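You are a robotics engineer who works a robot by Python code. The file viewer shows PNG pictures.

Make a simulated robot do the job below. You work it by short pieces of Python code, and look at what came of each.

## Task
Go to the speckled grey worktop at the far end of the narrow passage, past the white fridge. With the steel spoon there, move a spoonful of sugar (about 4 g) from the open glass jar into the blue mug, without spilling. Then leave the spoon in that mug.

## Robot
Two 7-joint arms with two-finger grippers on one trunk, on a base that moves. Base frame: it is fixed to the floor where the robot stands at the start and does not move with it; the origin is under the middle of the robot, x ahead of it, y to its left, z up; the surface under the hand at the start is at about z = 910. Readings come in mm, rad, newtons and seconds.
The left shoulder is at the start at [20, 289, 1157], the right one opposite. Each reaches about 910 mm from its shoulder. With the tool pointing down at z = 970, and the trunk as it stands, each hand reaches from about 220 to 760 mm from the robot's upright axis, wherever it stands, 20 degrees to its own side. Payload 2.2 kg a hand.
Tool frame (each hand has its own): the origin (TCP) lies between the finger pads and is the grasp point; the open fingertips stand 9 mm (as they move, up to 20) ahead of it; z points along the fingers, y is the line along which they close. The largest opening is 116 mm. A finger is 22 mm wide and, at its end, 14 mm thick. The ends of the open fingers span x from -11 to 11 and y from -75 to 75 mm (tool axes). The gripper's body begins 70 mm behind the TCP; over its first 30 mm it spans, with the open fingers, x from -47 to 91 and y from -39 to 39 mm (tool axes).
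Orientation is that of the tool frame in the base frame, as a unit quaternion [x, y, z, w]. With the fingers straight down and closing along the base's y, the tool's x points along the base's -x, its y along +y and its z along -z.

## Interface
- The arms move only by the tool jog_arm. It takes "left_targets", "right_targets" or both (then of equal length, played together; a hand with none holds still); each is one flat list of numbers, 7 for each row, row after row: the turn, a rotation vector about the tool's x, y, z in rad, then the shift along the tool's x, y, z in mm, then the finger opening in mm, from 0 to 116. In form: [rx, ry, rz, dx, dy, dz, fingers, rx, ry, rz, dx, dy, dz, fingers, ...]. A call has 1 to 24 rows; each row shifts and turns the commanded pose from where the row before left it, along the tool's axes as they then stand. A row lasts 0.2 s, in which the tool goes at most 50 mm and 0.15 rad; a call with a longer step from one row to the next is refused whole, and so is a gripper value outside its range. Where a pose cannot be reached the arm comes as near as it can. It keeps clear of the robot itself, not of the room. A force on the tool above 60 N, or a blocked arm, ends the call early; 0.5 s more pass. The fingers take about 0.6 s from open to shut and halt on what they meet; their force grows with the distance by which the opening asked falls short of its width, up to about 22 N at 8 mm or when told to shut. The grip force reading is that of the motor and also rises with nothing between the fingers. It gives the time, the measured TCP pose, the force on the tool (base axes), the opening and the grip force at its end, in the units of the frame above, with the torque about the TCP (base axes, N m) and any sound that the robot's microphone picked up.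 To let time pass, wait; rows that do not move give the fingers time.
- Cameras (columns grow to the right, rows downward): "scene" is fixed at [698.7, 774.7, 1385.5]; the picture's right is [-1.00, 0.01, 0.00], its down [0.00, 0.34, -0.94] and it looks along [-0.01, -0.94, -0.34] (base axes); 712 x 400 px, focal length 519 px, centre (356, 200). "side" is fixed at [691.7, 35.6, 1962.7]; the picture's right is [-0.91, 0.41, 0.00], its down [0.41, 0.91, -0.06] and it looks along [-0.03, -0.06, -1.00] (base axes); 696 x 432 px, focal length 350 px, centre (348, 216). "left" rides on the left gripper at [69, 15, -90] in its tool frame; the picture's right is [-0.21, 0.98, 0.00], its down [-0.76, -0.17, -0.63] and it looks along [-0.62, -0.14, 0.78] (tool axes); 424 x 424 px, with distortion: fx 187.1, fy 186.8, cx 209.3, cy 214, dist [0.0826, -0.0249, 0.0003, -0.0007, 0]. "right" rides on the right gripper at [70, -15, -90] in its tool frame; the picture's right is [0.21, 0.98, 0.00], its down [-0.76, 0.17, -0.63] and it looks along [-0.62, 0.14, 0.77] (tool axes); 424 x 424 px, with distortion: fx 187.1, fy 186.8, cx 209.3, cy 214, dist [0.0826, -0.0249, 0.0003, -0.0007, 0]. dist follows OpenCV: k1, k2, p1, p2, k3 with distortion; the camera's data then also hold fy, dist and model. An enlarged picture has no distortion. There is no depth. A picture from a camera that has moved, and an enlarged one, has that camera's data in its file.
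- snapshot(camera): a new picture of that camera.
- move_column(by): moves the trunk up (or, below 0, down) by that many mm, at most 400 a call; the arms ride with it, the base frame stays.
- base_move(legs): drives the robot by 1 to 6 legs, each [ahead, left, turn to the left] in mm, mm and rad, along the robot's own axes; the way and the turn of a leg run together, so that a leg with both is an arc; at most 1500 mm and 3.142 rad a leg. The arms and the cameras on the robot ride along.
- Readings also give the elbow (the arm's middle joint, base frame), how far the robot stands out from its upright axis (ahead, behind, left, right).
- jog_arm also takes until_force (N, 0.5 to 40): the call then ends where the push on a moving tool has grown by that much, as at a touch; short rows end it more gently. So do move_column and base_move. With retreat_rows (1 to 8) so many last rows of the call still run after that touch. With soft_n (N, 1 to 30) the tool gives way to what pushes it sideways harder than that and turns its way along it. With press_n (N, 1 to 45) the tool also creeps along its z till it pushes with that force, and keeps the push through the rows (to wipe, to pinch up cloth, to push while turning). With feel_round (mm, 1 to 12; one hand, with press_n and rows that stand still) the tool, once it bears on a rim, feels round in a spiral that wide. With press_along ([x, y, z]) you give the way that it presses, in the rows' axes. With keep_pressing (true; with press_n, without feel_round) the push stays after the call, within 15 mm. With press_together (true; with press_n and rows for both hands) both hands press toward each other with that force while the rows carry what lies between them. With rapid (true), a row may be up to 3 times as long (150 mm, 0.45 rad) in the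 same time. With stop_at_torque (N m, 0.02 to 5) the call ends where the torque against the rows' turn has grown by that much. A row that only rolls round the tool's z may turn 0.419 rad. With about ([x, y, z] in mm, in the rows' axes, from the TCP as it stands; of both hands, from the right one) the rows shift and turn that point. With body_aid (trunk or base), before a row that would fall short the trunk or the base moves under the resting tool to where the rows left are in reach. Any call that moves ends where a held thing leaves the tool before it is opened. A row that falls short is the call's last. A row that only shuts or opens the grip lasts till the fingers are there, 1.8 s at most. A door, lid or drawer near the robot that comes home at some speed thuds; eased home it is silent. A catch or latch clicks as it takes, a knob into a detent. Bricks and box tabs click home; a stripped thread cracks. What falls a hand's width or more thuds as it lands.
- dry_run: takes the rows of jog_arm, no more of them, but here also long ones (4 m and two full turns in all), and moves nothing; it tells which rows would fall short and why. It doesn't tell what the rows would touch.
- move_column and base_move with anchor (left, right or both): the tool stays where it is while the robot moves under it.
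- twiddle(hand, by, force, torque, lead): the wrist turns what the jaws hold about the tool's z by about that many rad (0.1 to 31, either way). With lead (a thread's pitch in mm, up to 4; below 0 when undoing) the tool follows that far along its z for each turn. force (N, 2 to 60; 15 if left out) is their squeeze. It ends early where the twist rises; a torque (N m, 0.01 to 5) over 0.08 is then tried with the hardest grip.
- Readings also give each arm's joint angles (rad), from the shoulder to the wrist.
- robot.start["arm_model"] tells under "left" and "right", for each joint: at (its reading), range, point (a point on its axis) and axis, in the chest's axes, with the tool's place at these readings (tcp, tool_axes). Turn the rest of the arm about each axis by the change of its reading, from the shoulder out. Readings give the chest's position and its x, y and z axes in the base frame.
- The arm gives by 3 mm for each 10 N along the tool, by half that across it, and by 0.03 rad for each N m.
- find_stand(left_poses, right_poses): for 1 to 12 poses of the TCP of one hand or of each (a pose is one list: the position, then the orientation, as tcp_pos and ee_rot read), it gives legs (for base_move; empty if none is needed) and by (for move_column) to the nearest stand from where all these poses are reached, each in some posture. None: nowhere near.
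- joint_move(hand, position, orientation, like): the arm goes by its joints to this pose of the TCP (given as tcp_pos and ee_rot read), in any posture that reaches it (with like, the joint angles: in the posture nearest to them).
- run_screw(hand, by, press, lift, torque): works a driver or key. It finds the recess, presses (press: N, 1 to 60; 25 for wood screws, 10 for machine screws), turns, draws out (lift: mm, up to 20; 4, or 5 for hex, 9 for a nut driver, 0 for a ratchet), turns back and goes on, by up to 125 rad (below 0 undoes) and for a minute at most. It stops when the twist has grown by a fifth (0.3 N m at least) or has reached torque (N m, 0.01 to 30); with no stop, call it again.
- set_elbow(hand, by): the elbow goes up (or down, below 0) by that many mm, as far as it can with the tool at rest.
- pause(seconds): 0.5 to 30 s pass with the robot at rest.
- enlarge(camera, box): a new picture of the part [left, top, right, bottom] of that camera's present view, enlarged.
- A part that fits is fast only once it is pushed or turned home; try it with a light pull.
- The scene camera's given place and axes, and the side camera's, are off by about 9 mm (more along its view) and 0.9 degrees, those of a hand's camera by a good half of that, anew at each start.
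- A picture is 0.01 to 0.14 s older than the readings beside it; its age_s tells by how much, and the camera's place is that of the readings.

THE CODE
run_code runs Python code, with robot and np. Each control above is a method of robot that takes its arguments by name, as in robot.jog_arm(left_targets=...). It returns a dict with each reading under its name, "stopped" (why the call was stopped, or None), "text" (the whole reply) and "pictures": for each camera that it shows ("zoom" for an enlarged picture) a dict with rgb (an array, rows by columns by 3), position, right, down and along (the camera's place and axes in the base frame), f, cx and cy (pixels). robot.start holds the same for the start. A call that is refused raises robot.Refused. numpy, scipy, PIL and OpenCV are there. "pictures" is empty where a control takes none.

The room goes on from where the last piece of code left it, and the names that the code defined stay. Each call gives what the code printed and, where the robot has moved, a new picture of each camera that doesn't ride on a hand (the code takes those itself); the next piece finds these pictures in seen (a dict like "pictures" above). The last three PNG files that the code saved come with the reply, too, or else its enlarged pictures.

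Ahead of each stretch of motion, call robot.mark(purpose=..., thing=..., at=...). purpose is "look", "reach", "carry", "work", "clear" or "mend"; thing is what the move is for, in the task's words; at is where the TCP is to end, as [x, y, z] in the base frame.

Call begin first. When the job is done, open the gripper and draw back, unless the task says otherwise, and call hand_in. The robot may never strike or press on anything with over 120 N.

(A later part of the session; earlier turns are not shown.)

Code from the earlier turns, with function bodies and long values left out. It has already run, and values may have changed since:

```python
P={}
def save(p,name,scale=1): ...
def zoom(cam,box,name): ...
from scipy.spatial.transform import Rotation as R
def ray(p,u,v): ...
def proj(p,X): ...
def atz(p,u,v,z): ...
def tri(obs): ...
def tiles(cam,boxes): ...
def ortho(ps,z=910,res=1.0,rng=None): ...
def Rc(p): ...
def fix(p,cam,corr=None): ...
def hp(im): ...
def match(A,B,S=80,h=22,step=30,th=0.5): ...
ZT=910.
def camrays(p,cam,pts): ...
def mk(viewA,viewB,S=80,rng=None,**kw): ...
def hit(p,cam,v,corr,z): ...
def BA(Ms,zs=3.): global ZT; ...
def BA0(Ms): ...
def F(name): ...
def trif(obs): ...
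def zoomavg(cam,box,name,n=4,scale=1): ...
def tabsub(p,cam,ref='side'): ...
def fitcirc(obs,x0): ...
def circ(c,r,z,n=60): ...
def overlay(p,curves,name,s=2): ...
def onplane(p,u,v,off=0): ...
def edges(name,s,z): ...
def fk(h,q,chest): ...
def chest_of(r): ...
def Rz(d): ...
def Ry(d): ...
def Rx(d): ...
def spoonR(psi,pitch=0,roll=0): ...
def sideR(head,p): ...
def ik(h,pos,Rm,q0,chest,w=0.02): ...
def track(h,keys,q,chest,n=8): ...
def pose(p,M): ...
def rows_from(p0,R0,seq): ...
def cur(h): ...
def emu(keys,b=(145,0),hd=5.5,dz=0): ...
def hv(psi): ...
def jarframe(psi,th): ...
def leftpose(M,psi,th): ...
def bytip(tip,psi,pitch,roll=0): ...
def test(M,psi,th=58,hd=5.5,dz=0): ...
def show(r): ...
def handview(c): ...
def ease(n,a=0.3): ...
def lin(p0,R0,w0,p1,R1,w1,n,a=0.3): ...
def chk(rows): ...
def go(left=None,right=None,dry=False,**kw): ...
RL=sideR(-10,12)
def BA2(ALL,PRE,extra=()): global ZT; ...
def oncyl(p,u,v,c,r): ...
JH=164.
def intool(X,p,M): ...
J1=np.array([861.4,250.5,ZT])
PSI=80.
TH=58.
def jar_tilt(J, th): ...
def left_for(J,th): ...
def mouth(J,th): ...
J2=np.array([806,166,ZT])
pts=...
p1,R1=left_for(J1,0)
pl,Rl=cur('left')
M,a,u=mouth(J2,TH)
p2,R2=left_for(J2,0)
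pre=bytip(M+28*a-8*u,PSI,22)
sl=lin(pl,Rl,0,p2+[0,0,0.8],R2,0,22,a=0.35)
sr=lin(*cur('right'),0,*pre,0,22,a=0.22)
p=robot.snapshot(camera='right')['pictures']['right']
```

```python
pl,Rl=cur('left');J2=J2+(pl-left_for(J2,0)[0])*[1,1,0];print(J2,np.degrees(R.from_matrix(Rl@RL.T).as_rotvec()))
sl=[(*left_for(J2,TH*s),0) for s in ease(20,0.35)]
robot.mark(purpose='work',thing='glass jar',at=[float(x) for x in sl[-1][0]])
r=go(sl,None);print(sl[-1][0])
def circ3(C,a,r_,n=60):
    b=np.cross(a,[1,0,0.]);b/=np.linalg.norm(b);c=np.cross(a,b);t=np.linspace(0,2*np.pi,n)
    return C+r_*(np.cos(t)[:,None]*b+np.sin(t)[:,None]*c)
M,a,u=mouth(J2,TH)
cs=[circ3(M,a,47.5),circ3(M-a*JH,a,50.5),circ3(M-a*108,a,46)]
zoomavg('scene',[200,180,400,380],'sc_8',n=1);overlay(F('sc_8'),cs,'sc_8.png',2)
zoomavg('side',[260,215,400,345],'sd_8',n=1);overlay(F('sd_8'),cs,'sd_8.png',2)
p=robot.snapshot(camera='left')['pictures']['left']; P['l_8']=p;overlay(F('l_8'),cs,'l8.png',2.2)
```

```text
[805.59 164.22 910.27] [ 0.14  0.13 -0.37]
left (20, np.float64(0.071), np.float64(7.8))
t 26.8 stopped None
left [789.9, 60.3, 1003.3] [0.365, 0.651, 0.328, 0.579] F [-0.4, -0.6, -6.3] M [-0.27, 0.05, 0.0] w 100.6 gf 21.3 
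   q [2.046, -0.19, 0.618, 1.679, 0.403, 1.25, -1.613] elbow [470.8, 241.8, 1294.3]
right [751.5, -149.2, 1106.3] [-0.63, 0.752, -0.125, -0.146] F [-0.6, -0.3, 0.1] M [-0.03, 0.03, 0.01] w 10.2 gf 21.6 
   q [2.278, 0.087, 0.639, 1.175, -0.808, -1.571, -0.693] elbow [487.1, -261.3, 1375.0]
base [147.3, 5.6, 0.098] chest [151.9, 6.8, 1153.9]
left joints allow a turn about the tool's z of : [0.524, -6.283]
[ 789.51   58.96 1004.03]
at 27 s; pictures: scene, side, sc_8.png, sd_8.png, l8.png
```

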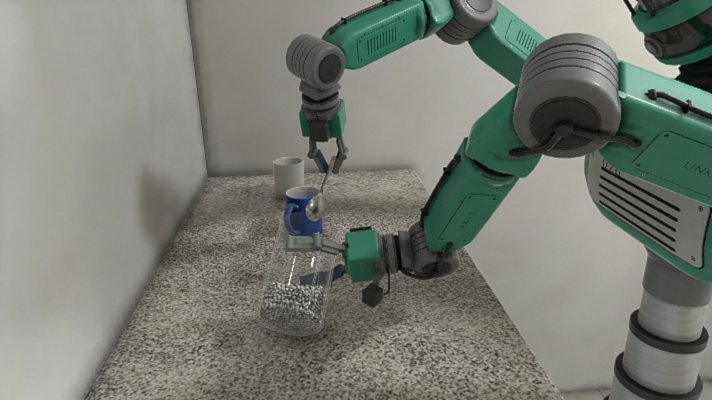

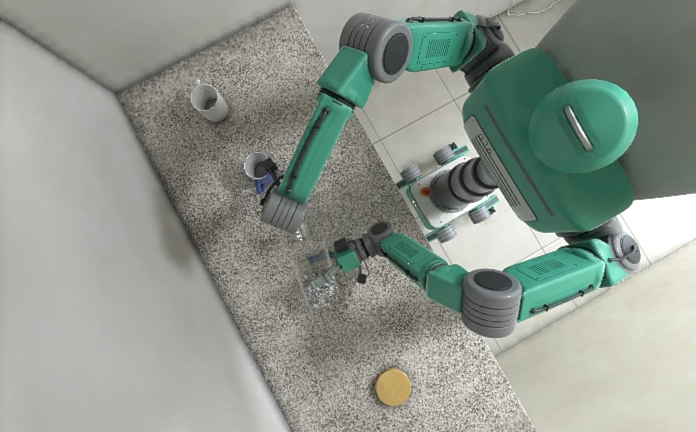

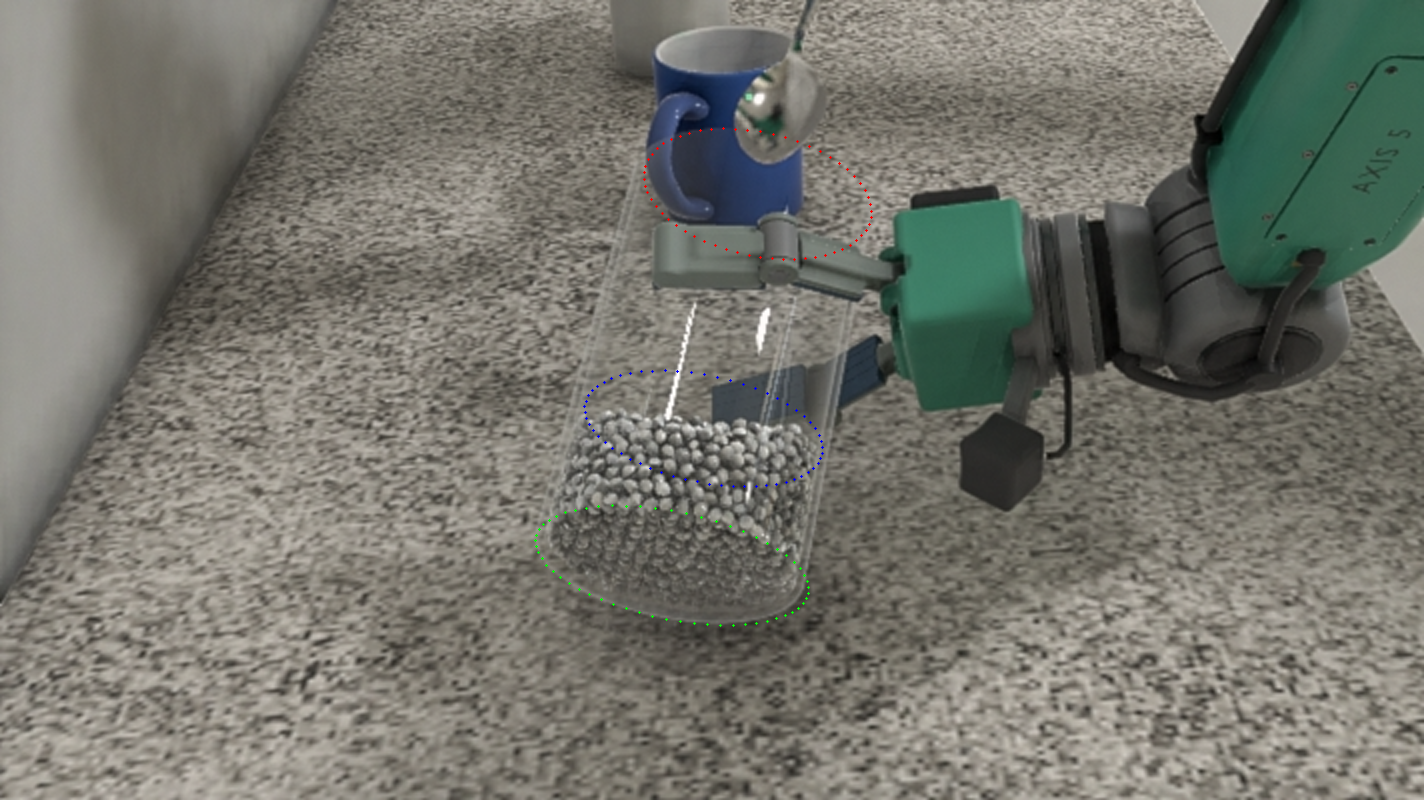

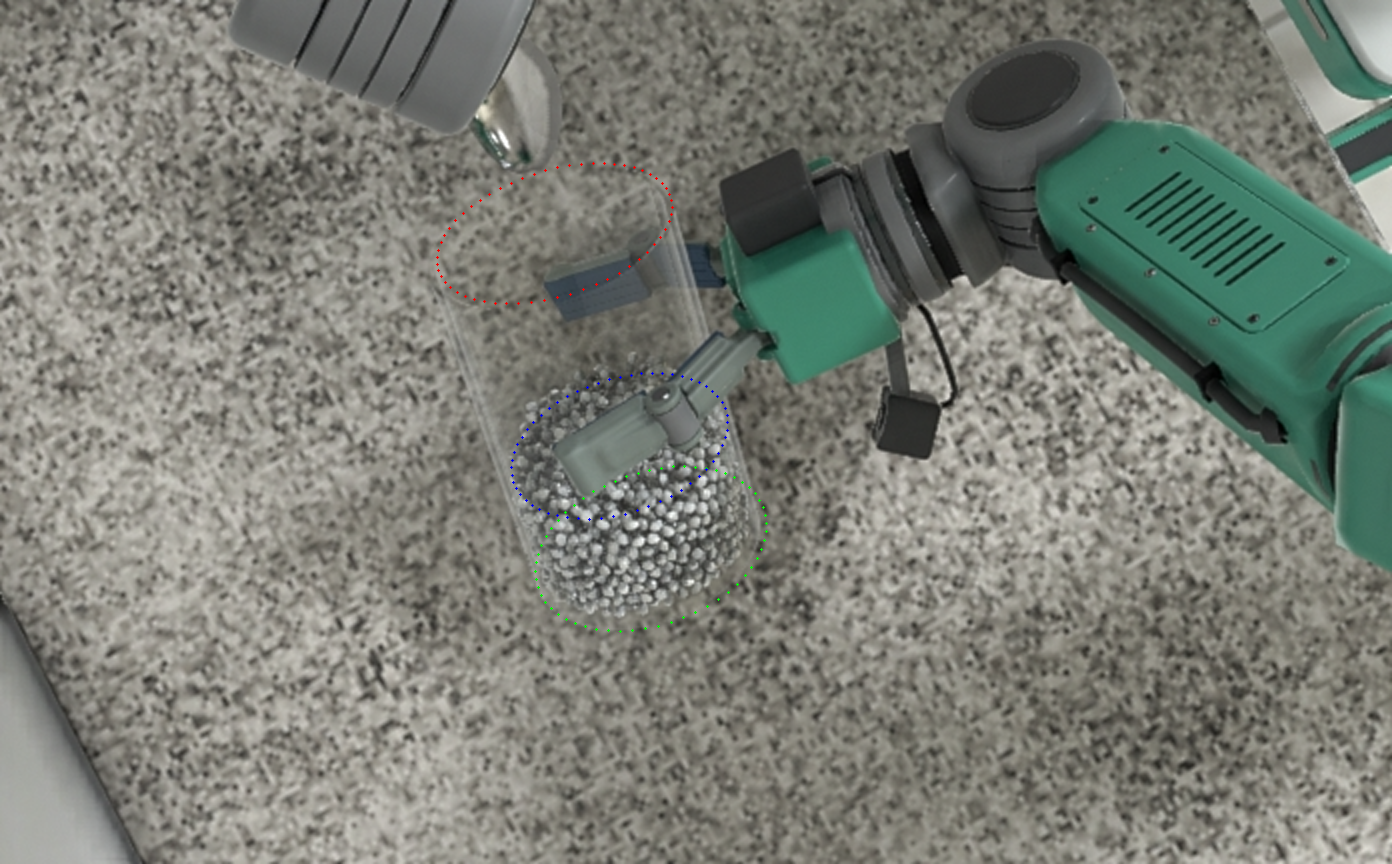

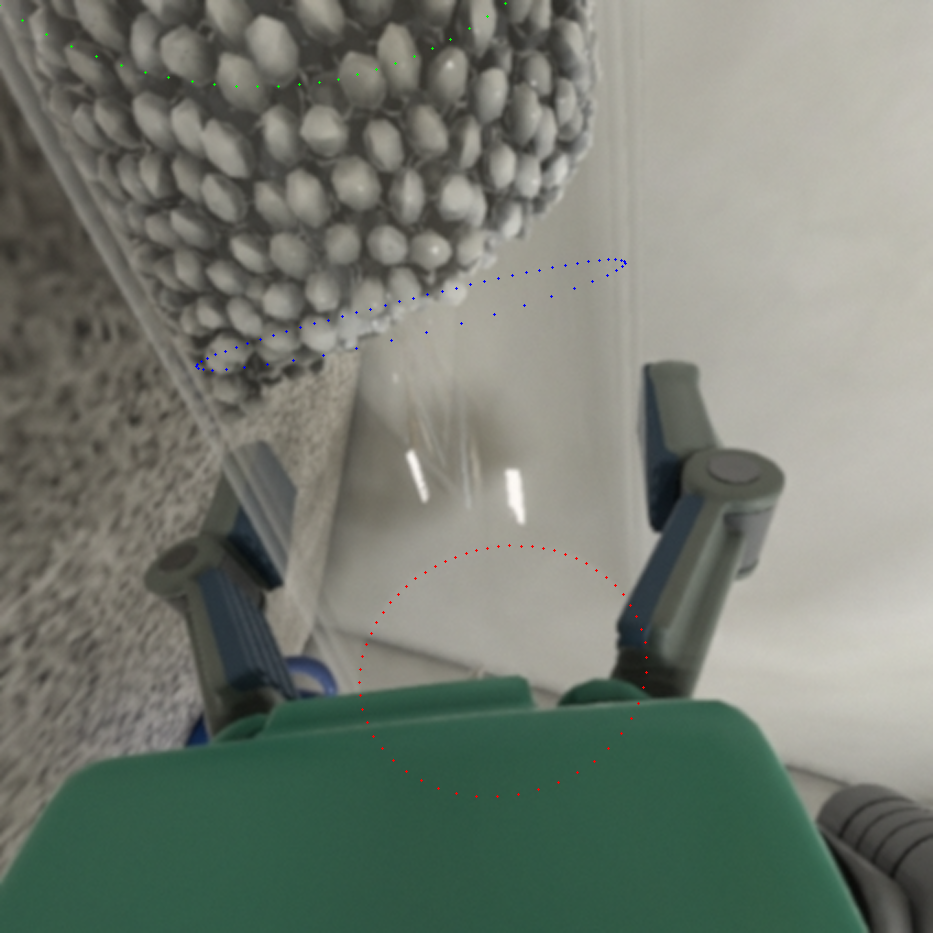

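```python
w_=np.cross(a,u)
def jc(X): X=np.array(X)-M;return np.array([-X@a,X@u,X@w_])
def midplane(p,uu,vv,off=0):
    o,d=ray(p,uu,vv);return o+d*(((M+off*w_)-o)@w_)/(d@w_)
print('w',w_,'cam',jc(F('l_8')['position']))
for uv in [(235,405),(300,375),(350,350),(400,318),(455,303),(490,265),(530,235),(570,185),(597,110)]:
    print(jc(midplane(F('l_8'),uv[0]/2.2,uv[1]/2.2)))
pR,RR=cur('right')
X,er=trif([('r_b7',360/2,590/2),('sc_s7',655/2,722/2)]);print('tip',intool(X,pR,RR),er,jc(X))
X,er=trif([('r_b7',466/2,272/2),('sc_s7',718/2,492/2)]);print('neck',intool(X,pR,RR),er)
zoomavg('left',[70,40,300,270],'l_9',n=2,scale=2.4)
zoomavg('side',[290,250,350,315],'sd_9',n=2,scale=1.8)
zoomavg('right',[140,270,280,380],'r_9',n=2,scale=2.2)
```

```text
w [-0.98  0.17  0.  ] cam [115.24  18.37 103.36]
[ 94.59 -52.11  -0.  ]
[ 98.8 -32.2   0. ]
[102.2  -17.59  -0.  ]
[106.8   -3.37  -0.  ]
[107.29  10.1   -0.  ]
[113.1   19.36   0.  ]
[116.71  28.63  -0.  ]
[123.31  37.47  -0.  ]
[133.38  43.19  -0.  ]
tip [-146.51   -1.17    8.18] [0.08 0.08] [-22.87  -8.45  -2.68]
neck [-81.69  -1.18   4.56] [0.32 0.32]
at 27 s; pictures: l_9.png, sd_9.png, r_9.png
```

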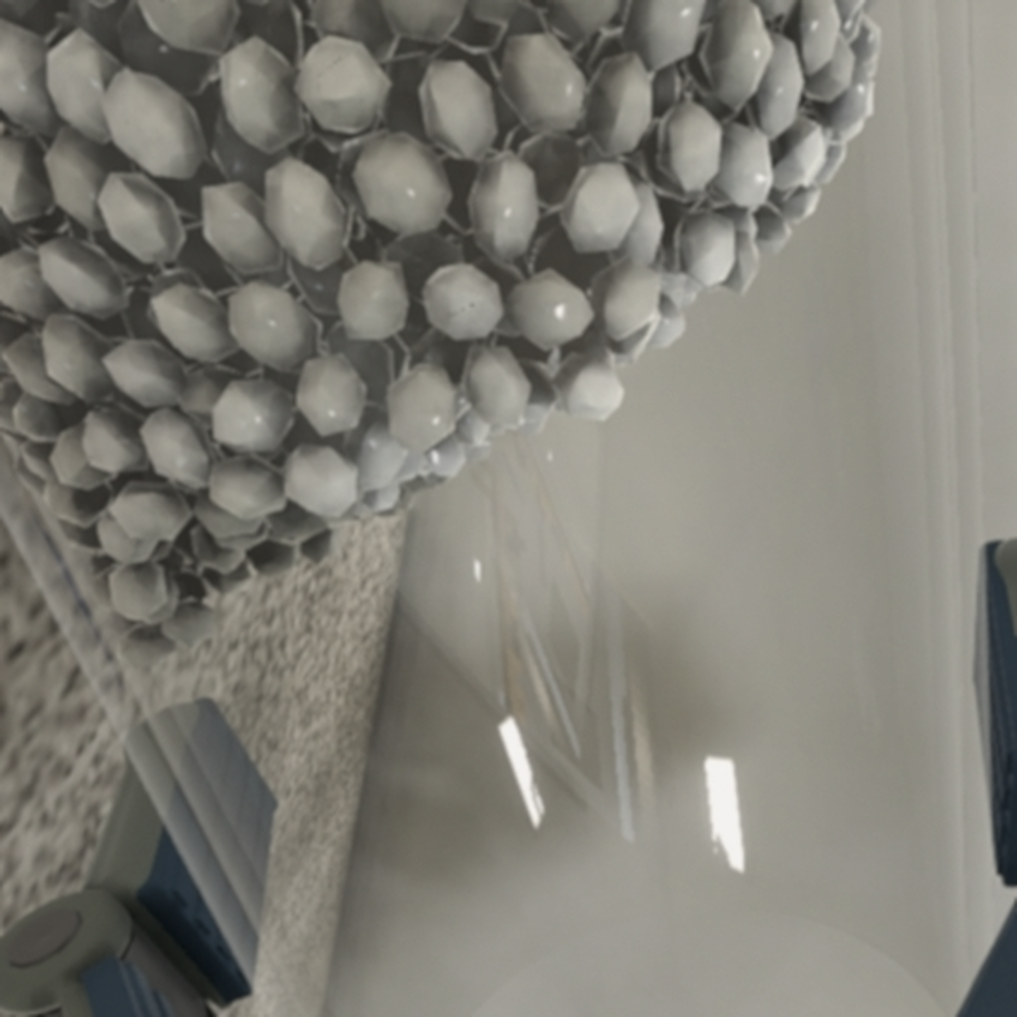

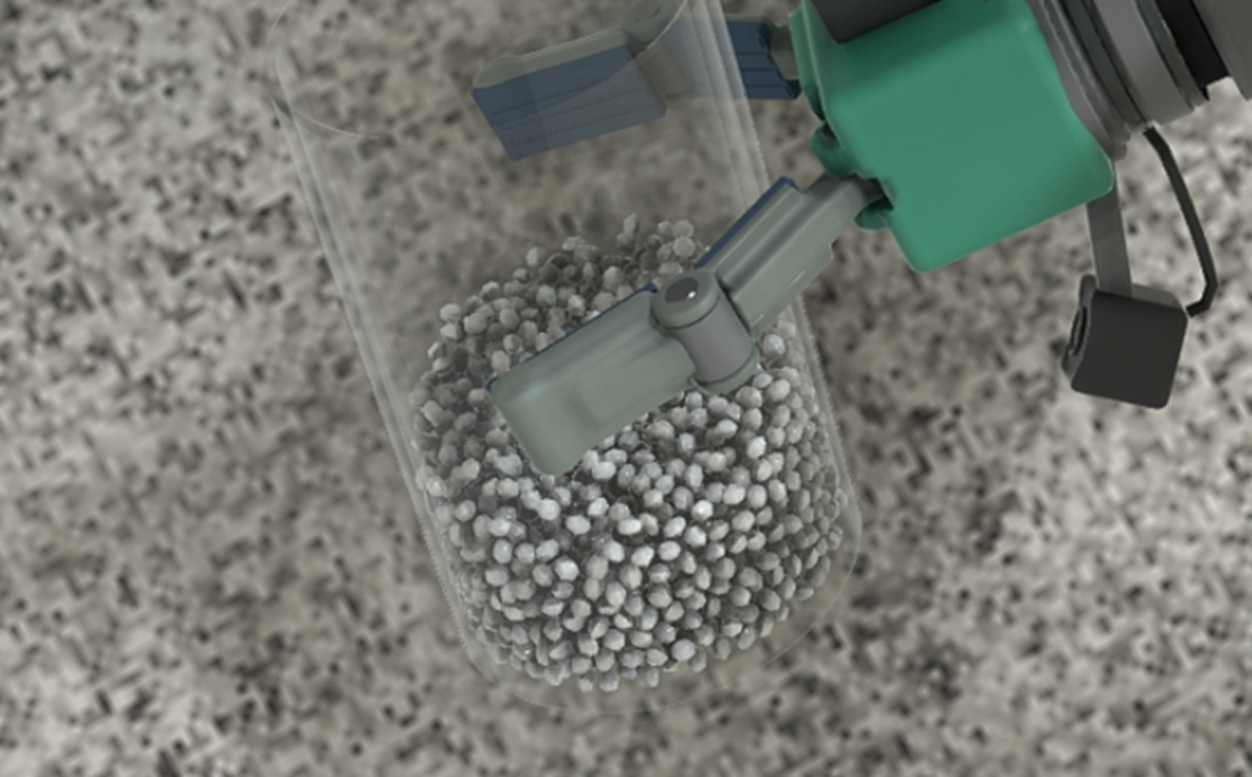

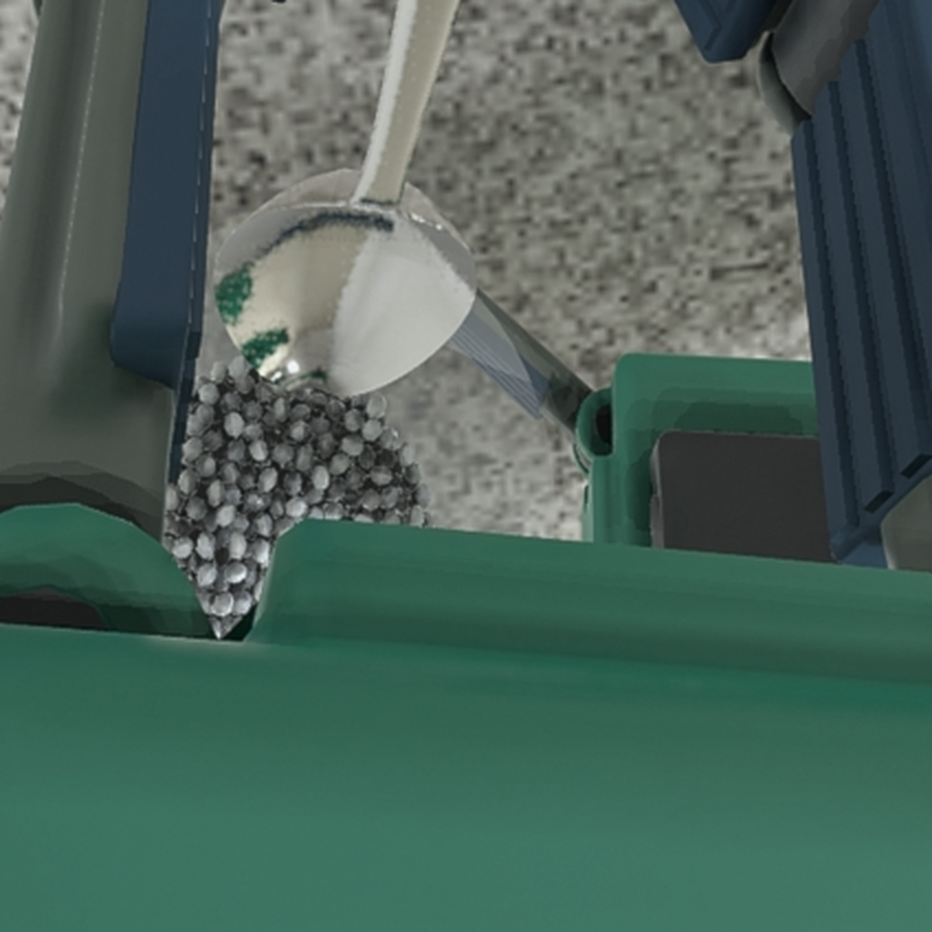

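```python
from scipy.interpolate import PchipInterpolator
TIPT=np.array([-146,-1,7.5])
def box(x0,x1,y0,y1,z0,z1,s=3):
    g=np.array(np.meshgrid(*[np.linspace(p,q,max(2,int(abs(q-p)/s)+1)) for p,q in((x0,x1),(y0,y1),(z0,z1))])).reshape(3,-1).T;return g
HAND=np.vstack([box(-47,30,-39,39,-76,-70),box(-17,17,-39,39,-70,-64),box(-11,11,-20,20,5,20),box(-13,13,-32,32,-15,5),box(-14,14,-42,42,-64,-15)])
tt=np.linspace(0,2*np.pi,30)
BOWL=np.vstack([np.c_[-114.5+31.5*k*np.cos(tt),-1+21*k*np.sin(tt),np.full(30,6.2+14*np.sqrt(1-k*k)*(1-0.25*k))] for k in (1,.85,.6,.3,0)])
HDL=np.array([[43-s,y,20.4-z] for s,z in [(0,2),(20,1),(35,2.5),(48,4),(60,6),(74,8.5),(90,11),(100,13),(112,15),(124,14)] for y in(-5,5)])
def tubeclear(X):
    X=X-M;d=-X@a;rr=np.hypot(X@u,X@w_);dr=np.maximum(0,np.abs(rr-48.5)-2);dd=np.maximum(0,-d);return np.hypot(dr,dd).min()
def sp(d,uu,beta,w=0,roll=0): return bytip(M-a*d+u*uu+w_*w,PSI,90-TH-beta,roll)
def path(keys,n,aa=0.25,ts=None):
    K=np.array(keys,float)
    if ts is None:
        L=np.r_[0,np.cumsum(np.linalg.norm(np.diff(K,axis=0)*[1,1,2,*[1]*(K.shape[1]-3)],axis=1))];ts=L/L[-1]
    f=PchipInterpolator(ts,K);return f(np.clip(ease(n,aa),0,1))
def clr(K):
    for k in K:
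        p,m=sp(*k);print(np.round(k,1),'hand %.1f spoon %.1f'%(tubeclear(HAND@m.T+p),tubeclear(np.vstack([BOWL,HDL])@m.T+p)))
pR,RR=cur('right');k0=jc(pR+RR@TIPT);print(k0)
K1=path([(k0[0],k0[1],10,k0[2]),(50,-7,4,0),(100,-9,1,0),(127,-10,1,0)],18,0.3,ts=[0,.35,.66,1]);clr(K1)
K2=path([(127,-10,1),(124,0,6),(116,10,12),(100,13,18),(78,10,23)],14,0.3);clr(K2)
go(None,[(*sp(*k),0) for k in K1],dry=True);
go(None,[(*sp(*k),0) for k in list(K1[::3])+[K1[-1]]+list(K2)],dry=True);
```

```text
[-23.49  -7.86  -2.51]
[-22.1  -7.8   9.9  -2.4] hand 132.9 spoon 41.2
[-16.4  -7.7   9.4  -2.2] hand 126.8 spoon 37.6
[-6.5 -7.4  8.5 -1.7] hand 115.9 spoon 32.3
[ 6.8 -7.2  7.4 -1.1] hand 101.6 spoon 27.0
[21.7 -7.1  6.1 -0.6] hand 85.5 spoon 23.8
[36.5 -7.   5.  -0.1] hand 69.7 spoon 23.5
[50.4 -7.   4.   0. ] hand 55.3 spoon 24.0
[63.9 -7.2  3.   0. ] hand 41.6 spoon 24.2
[77.1 -7.8  2.1  0. ] hand 29.2 spoon 24.1
[88.9 -8.4  1.4  0. ] hand 20.1 spoon 24.0
[98.7 -8.9  1.   0. ] hand 16.4 spoon 23.8
[106.4  -9.2   1.    0. ] hand 15.9 spoon 23.6
[113.5  -9.5   1.    0. ] hand 15.5 spoon 23.5
[119.4  -9.7   1.    0. ] hand 13.1 spoon 23.3
[123.4  -9.9   1.    0. ] hand 9.1 spoon 23.2
[125.7 -10.    1.    0. ] hand 6.8 spoon 23.2
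[126.8 -10.    1.    0. ] hand 5.7 spoon 23.2
[127. -10.   1.   0.] hand 5.5 spoon 23.2
[126.9  -9.4   1.3] hand 5.7 spoon 23.4
[126.5  -7.1   2.4] hand 6.6 spoon 24.3
[125.3  -3.2   4.3] hand 8.4 spoon 25.1
[123.4   1.3   6.7] hand 10.7 spoon 25.4
[120.4   6.2   9.2] hand 13.8 spoon 25.0
[116.6   9.7  11.7] hand 14.0 spoon 24.1
[111.7  11.4  14. ] hand 12.5 spoon 22.6
[105.7  12.6  16.2] hand 14.1 spoon 22.3
[99.5 13.  18.1] hand 19.5 spoon 20.6
[93.2 12.7 19.8] hand 26.3 spoon 20.5
[86.9 12.  21.3] hand 33.5 spoon 20.6
[81.8 11.  22.3] hand 38.3 spoon 19.7
[78.8 10.2 22.9] hand 40.9 spoon 19.7
[78. 10. 23.] hand 41.6 spoon 19.8
right (18, np.float64(0.022), np.float64(15.1))
every row is in reach
right (21, np.float64(0.059), np.float64(44.1))
every row is in reach
at 27 s; pictures: scene, side
```

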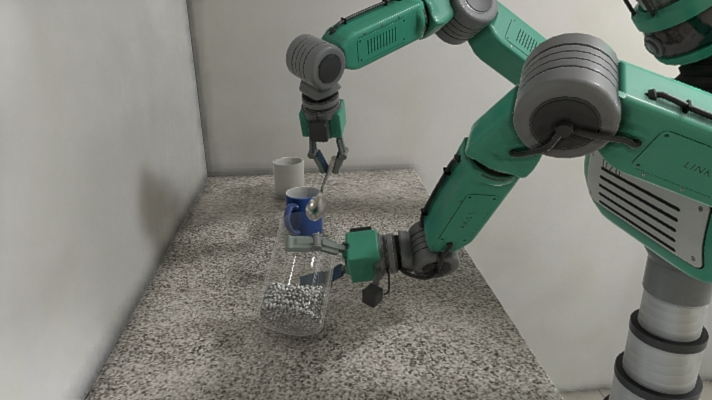

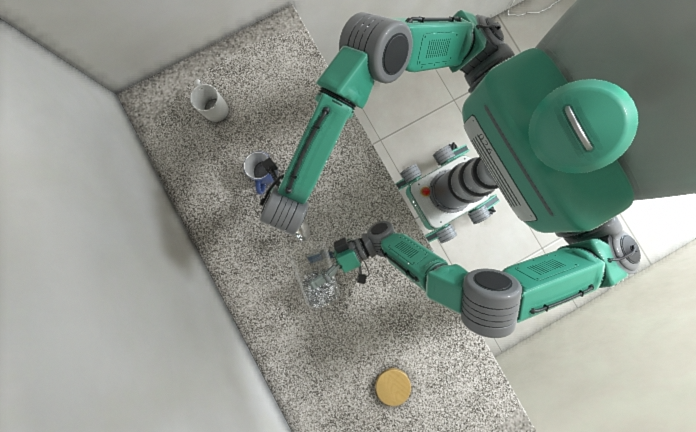

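```python
sr=[(*sp(*k),0) for k in K1]
robot.mark(purpose='work',thing='sugar in the glass jar, with the steel spoon',at=[float(x) for x in sr[-1][0]])
r=go(None,sr);pR,RR=cur('right');print(jc(pR+RR@TIPT))
def spoon_overlay(name,s=2.2):
    pR,RR=cur('right');overlay(F(name),[BOWL[:30]@RR.T+pR,HDL@RR.T+pR],name+'.png',s)
zoomavg('left',[70,40,330,300],'l_10',n=1);spoon_overlay('l_10')
zoomavg('right',[150,235,250,335],'r_10',n=1);spoon_overlay('r_10')
zoomavg('scene',[230,200,380,340],'sc_10',n=1,scale=2)
```

```text
right (18, np.float64(0.022), np.float64(15.1))
t 32.3 stopped None
left [788.6, 61.4, 1003.7] [0.364, 0.651, 0.327, 0.58] F [0.6, 0.0, -7.8] M [-0.26, 0.01, 0.01] w 100.6 gf 21.0 
   q [2.047, -0.19, 0.621, 1.682, 0.405, 1.25, -1.613] elbow [472.2, 241.7, 1298.0]
right [774.3, -10.4, 1046.1] [-0.621, 0.737, -0.172, -0.204] F [0.6, -0.9, -0.2] M [-0.01, -0.01, -0.04] w 10.2 gf 21.6 
   q [1.78, -0.36, 0.888, 0.271, -1.178, -1.962, -0.817] elbow [505.5, -96.3, 1202.9]
base [147.3, 5.6, 0.098] chest [151.8, 8.0, 1153.8]
right joints allow a turn about the tool's z of : [0.0, 0.0]
[128.68  -6.75  -0.02]
at 35 s; pictures: scene, side, l_10.png, r_10.png, sc_10.png
```

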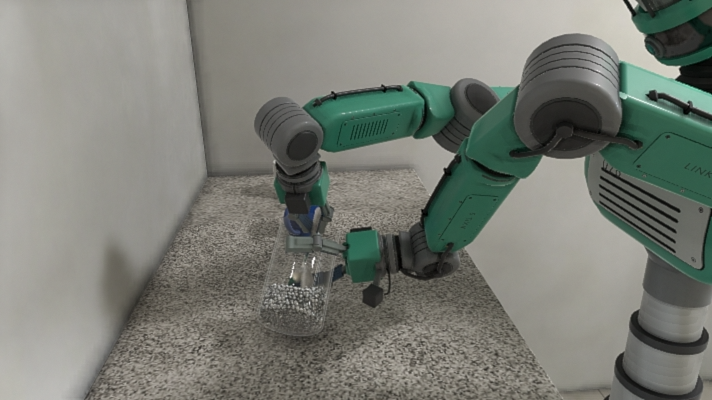

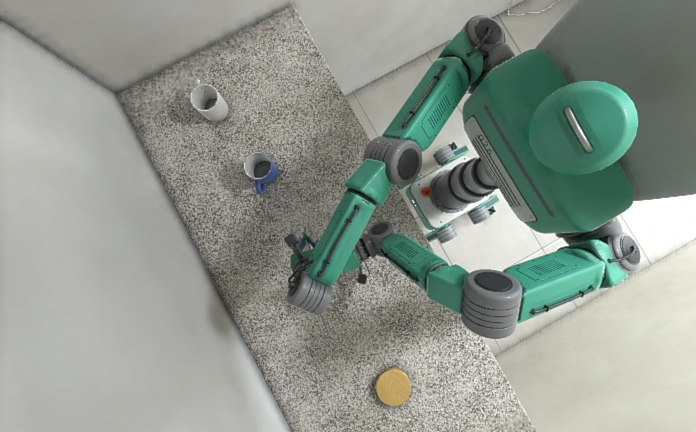

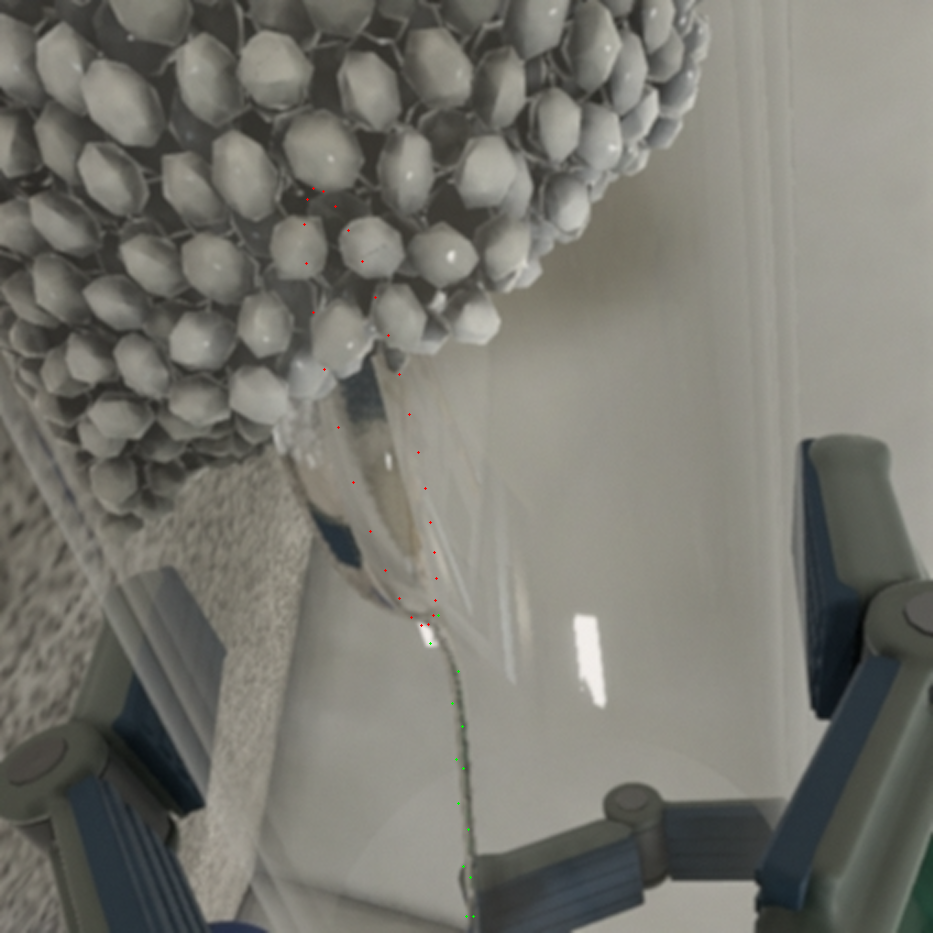

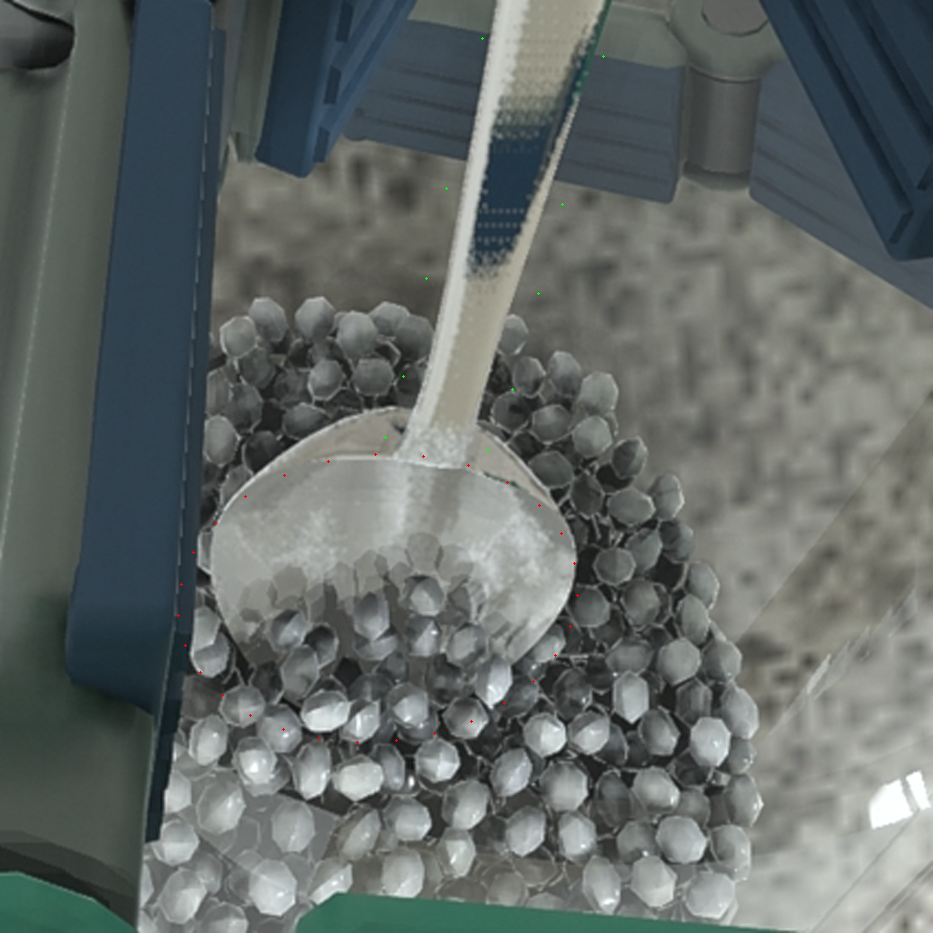

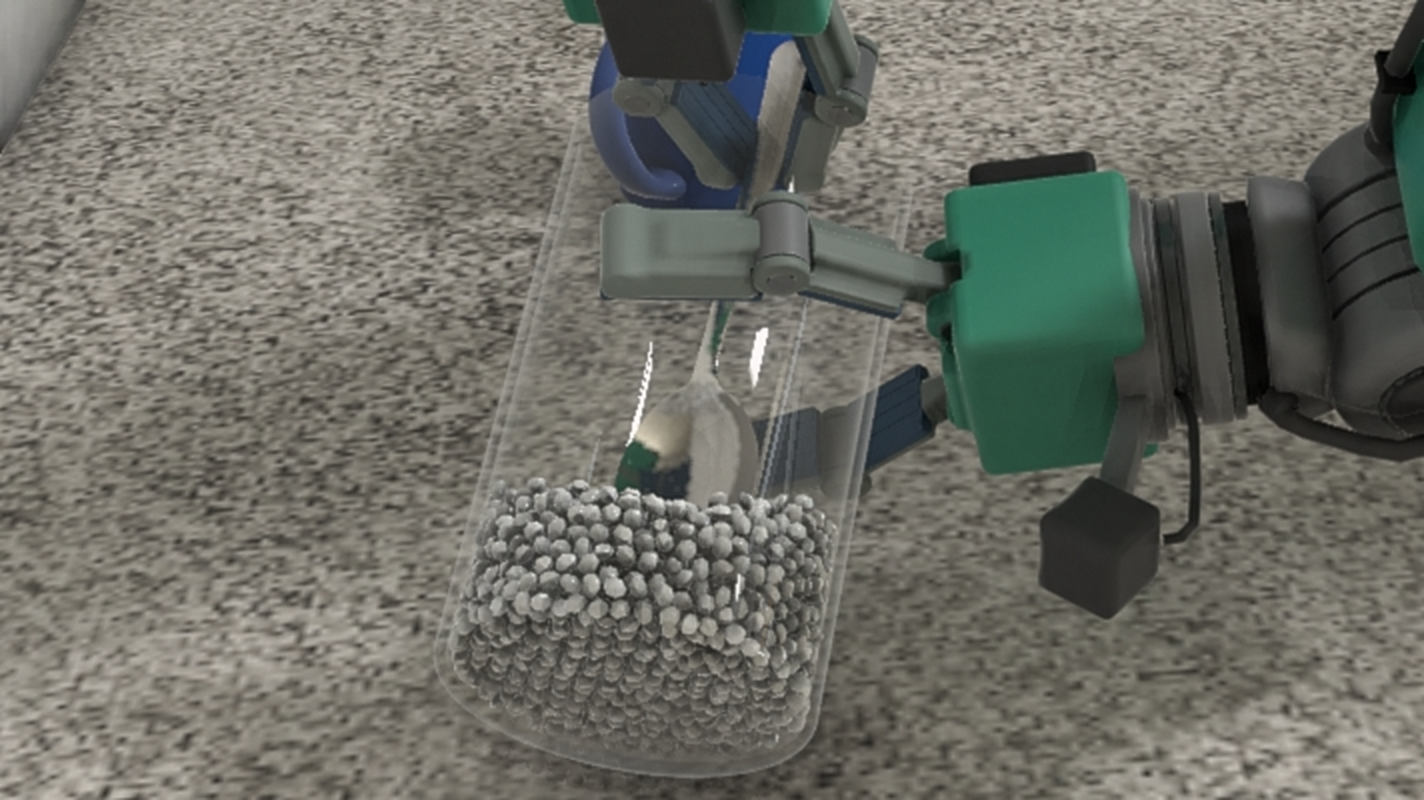

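```python
k0=jc(pR+RR@TIPT)
K2=path([(k0[0],k0[1],1),(126.5,2,6),(119,12,12),(102,15,18),(78,11,24)],15,0.3);clr(K2[:9])
sr=[(*sp(*k),0) for k in K2]
robot.mark(purpose='work',thing='sugar in the glass jar, with the steel spoon',at=[float(x) for x in sr[-1][0]])
r=go(None,sr);pR,RR=cur('right');print(jc(pR+RR@TIPT))
def zoomat(cam,X,half,name,scale=2.2,n=1):
    p=fix(robot.snapshot(camera=cam)['pictures'][cam],cam);uu,vv=proj(p,X)[0];h,w=p['rgb'].shape[:2]
    b=[max(0,uu-half),max(0,vv-half),min(w,uu+half),min(h,vv+half)]
    return zoomavg(cam,[int(x) for x in b],name,n=n,scale=scale)
def bowl(): 
    pR,RR=cur('right');return pR+RR@np.array([-118,-1,6.])
zoomat('left',bowl(),70,'l_11');zoomat('right',bowl(),35,'r_11');zoomat('scene',bowl(),33,'sc_11',1.8)
```

```text
[128.6  -6.3   1.3] hand 3.9 spoon 24.8
[128.4  -4.3   2.4] hand 4.6 spoon 25.1
[127.6  -1.1   4.2] hand 6.0 spoon 25.4
[126.1   3.    6.5] hand 7.9 spoon 25.5
[123.5   7.7   9. ] hand 10.7 spoon 25.2
[120.   11.5  11.4] hand 14.1 spoon 24.5
[115.6  13.1  13.6] hand 14.1 spoon 23.4
[109.8  14.4  15.6] hand 13.4 spoon 22.6
[103.6  15.   17.5] hand 16.6 spoon 22.4
right (15, np.float64(0.044), np.float64(6.7))
t 38.5 stopped None
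left [788.6, 61.4, 1002.5] [0.365, 0.651, 0.328, 0.579] F [-0.1, -0.2, -6.8] M [-0.25, 0.04, -0.02] w 100.6 gf 21.6 
   q [2.047, -0.19, 0.621, 1.681, 0.405, 1.25, -1.613] elbow [472.2, 241.7, 1298.0]
right [762.7, -68.6, 1031.5] [-0.642, 0.764, -0.045, -0.056] F [-0.6, -1.0, -0.5] M [-0.04, 0.06, -0.02] w 10.2 gf 21.5 
   q [2.007, 0.175, 1.028, 1.148, -1.051, -1.492, -0.497] elbow [531.2, -282.8, 1291.9]
base [147.3, 5.6, 0.098] chest [152.3, 6.7, 1154.2]
right joints allow a turn about the tool's z of : [4.014, -2.443]
[76.62  6.23  1.07]
at 39 s; pictures: scene, side, l_11.png, r_11.png, sc_11.png
```

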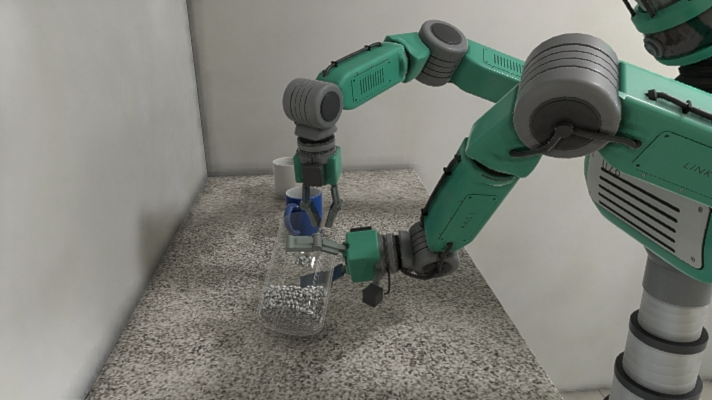

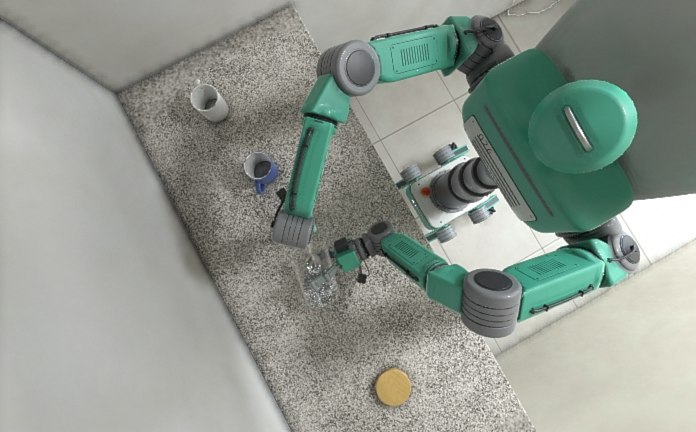

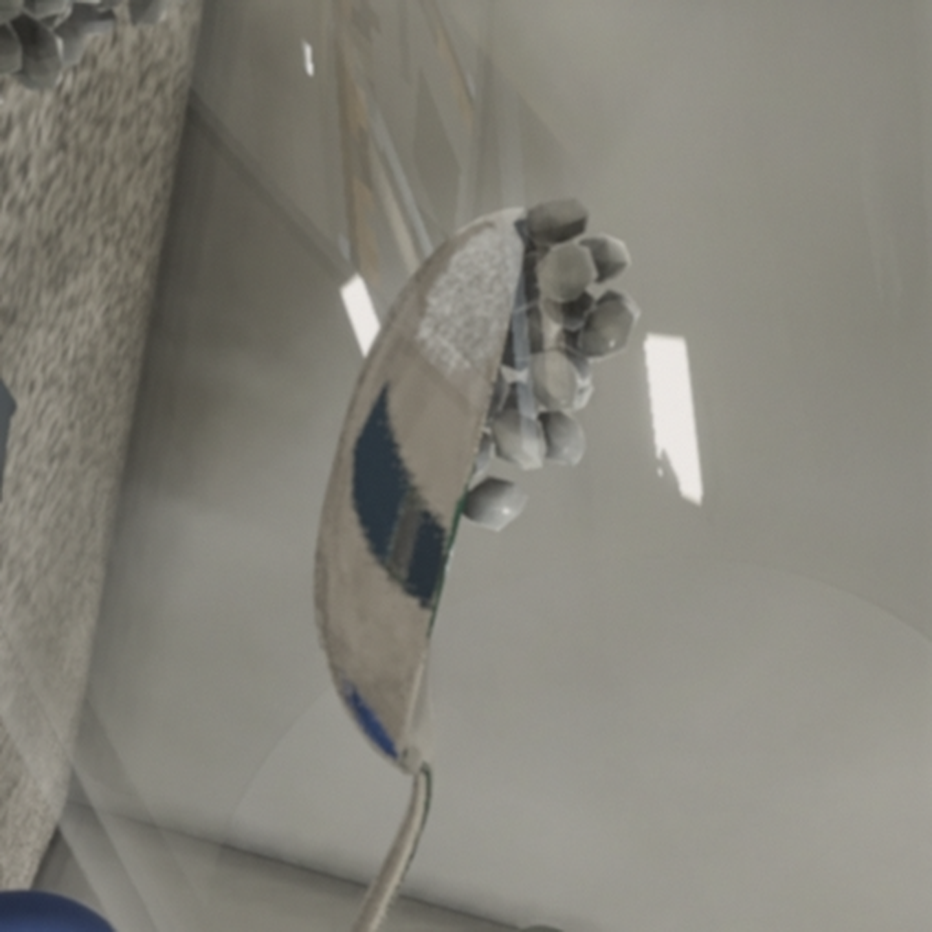

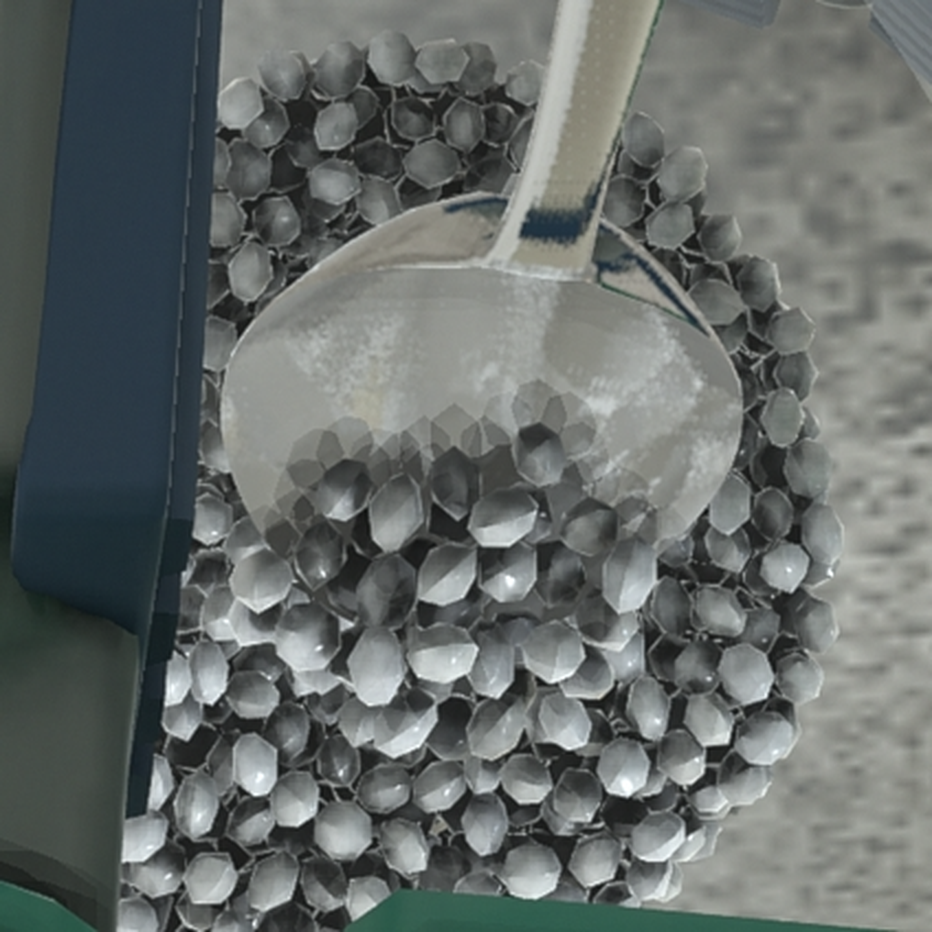

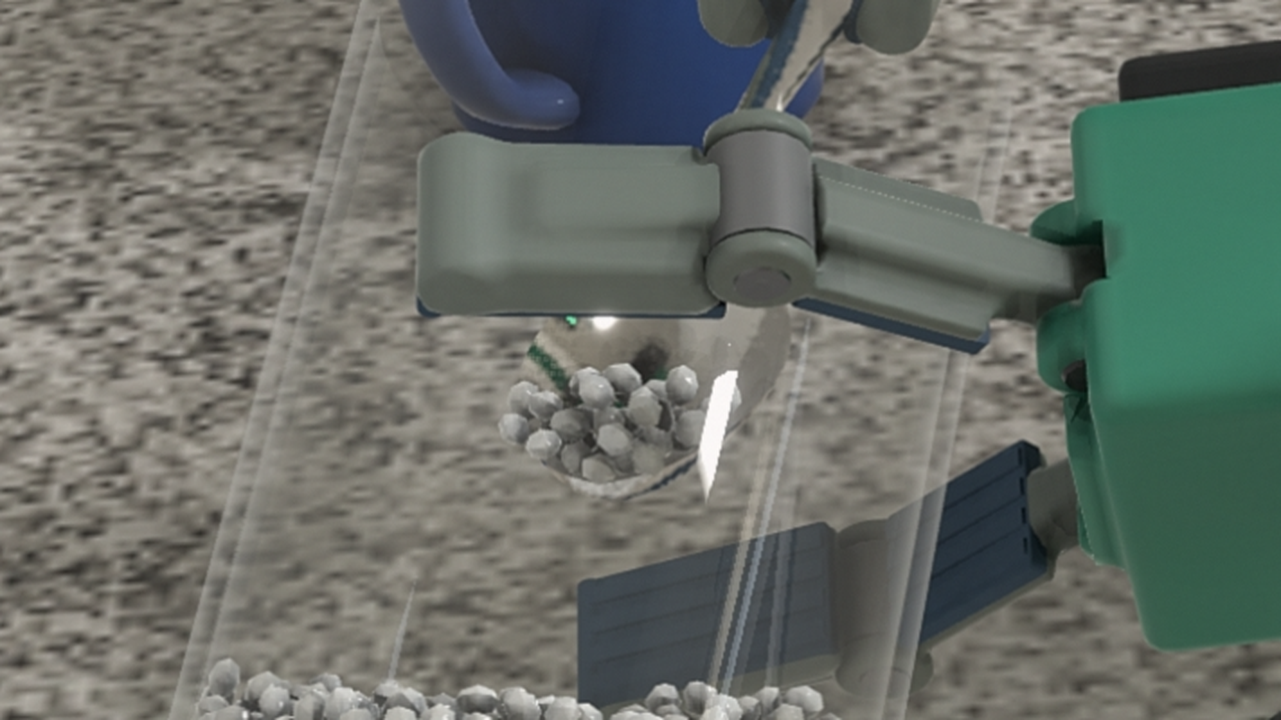

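```python
zoomat('scene',M-a*160,38,'sc_bot',2,n=3)
zoomat('side',bowl(),22,'sd_11',1.8,n=3)
pR,RR=cur('right')
zoomat('scene',pR+RR@np.array([-132,-1,3.]),16,'sc_12',2,n=4)
```

```text
at 39 s; pictures: sc_bot.png, sd_11.png, sc_12.png
```

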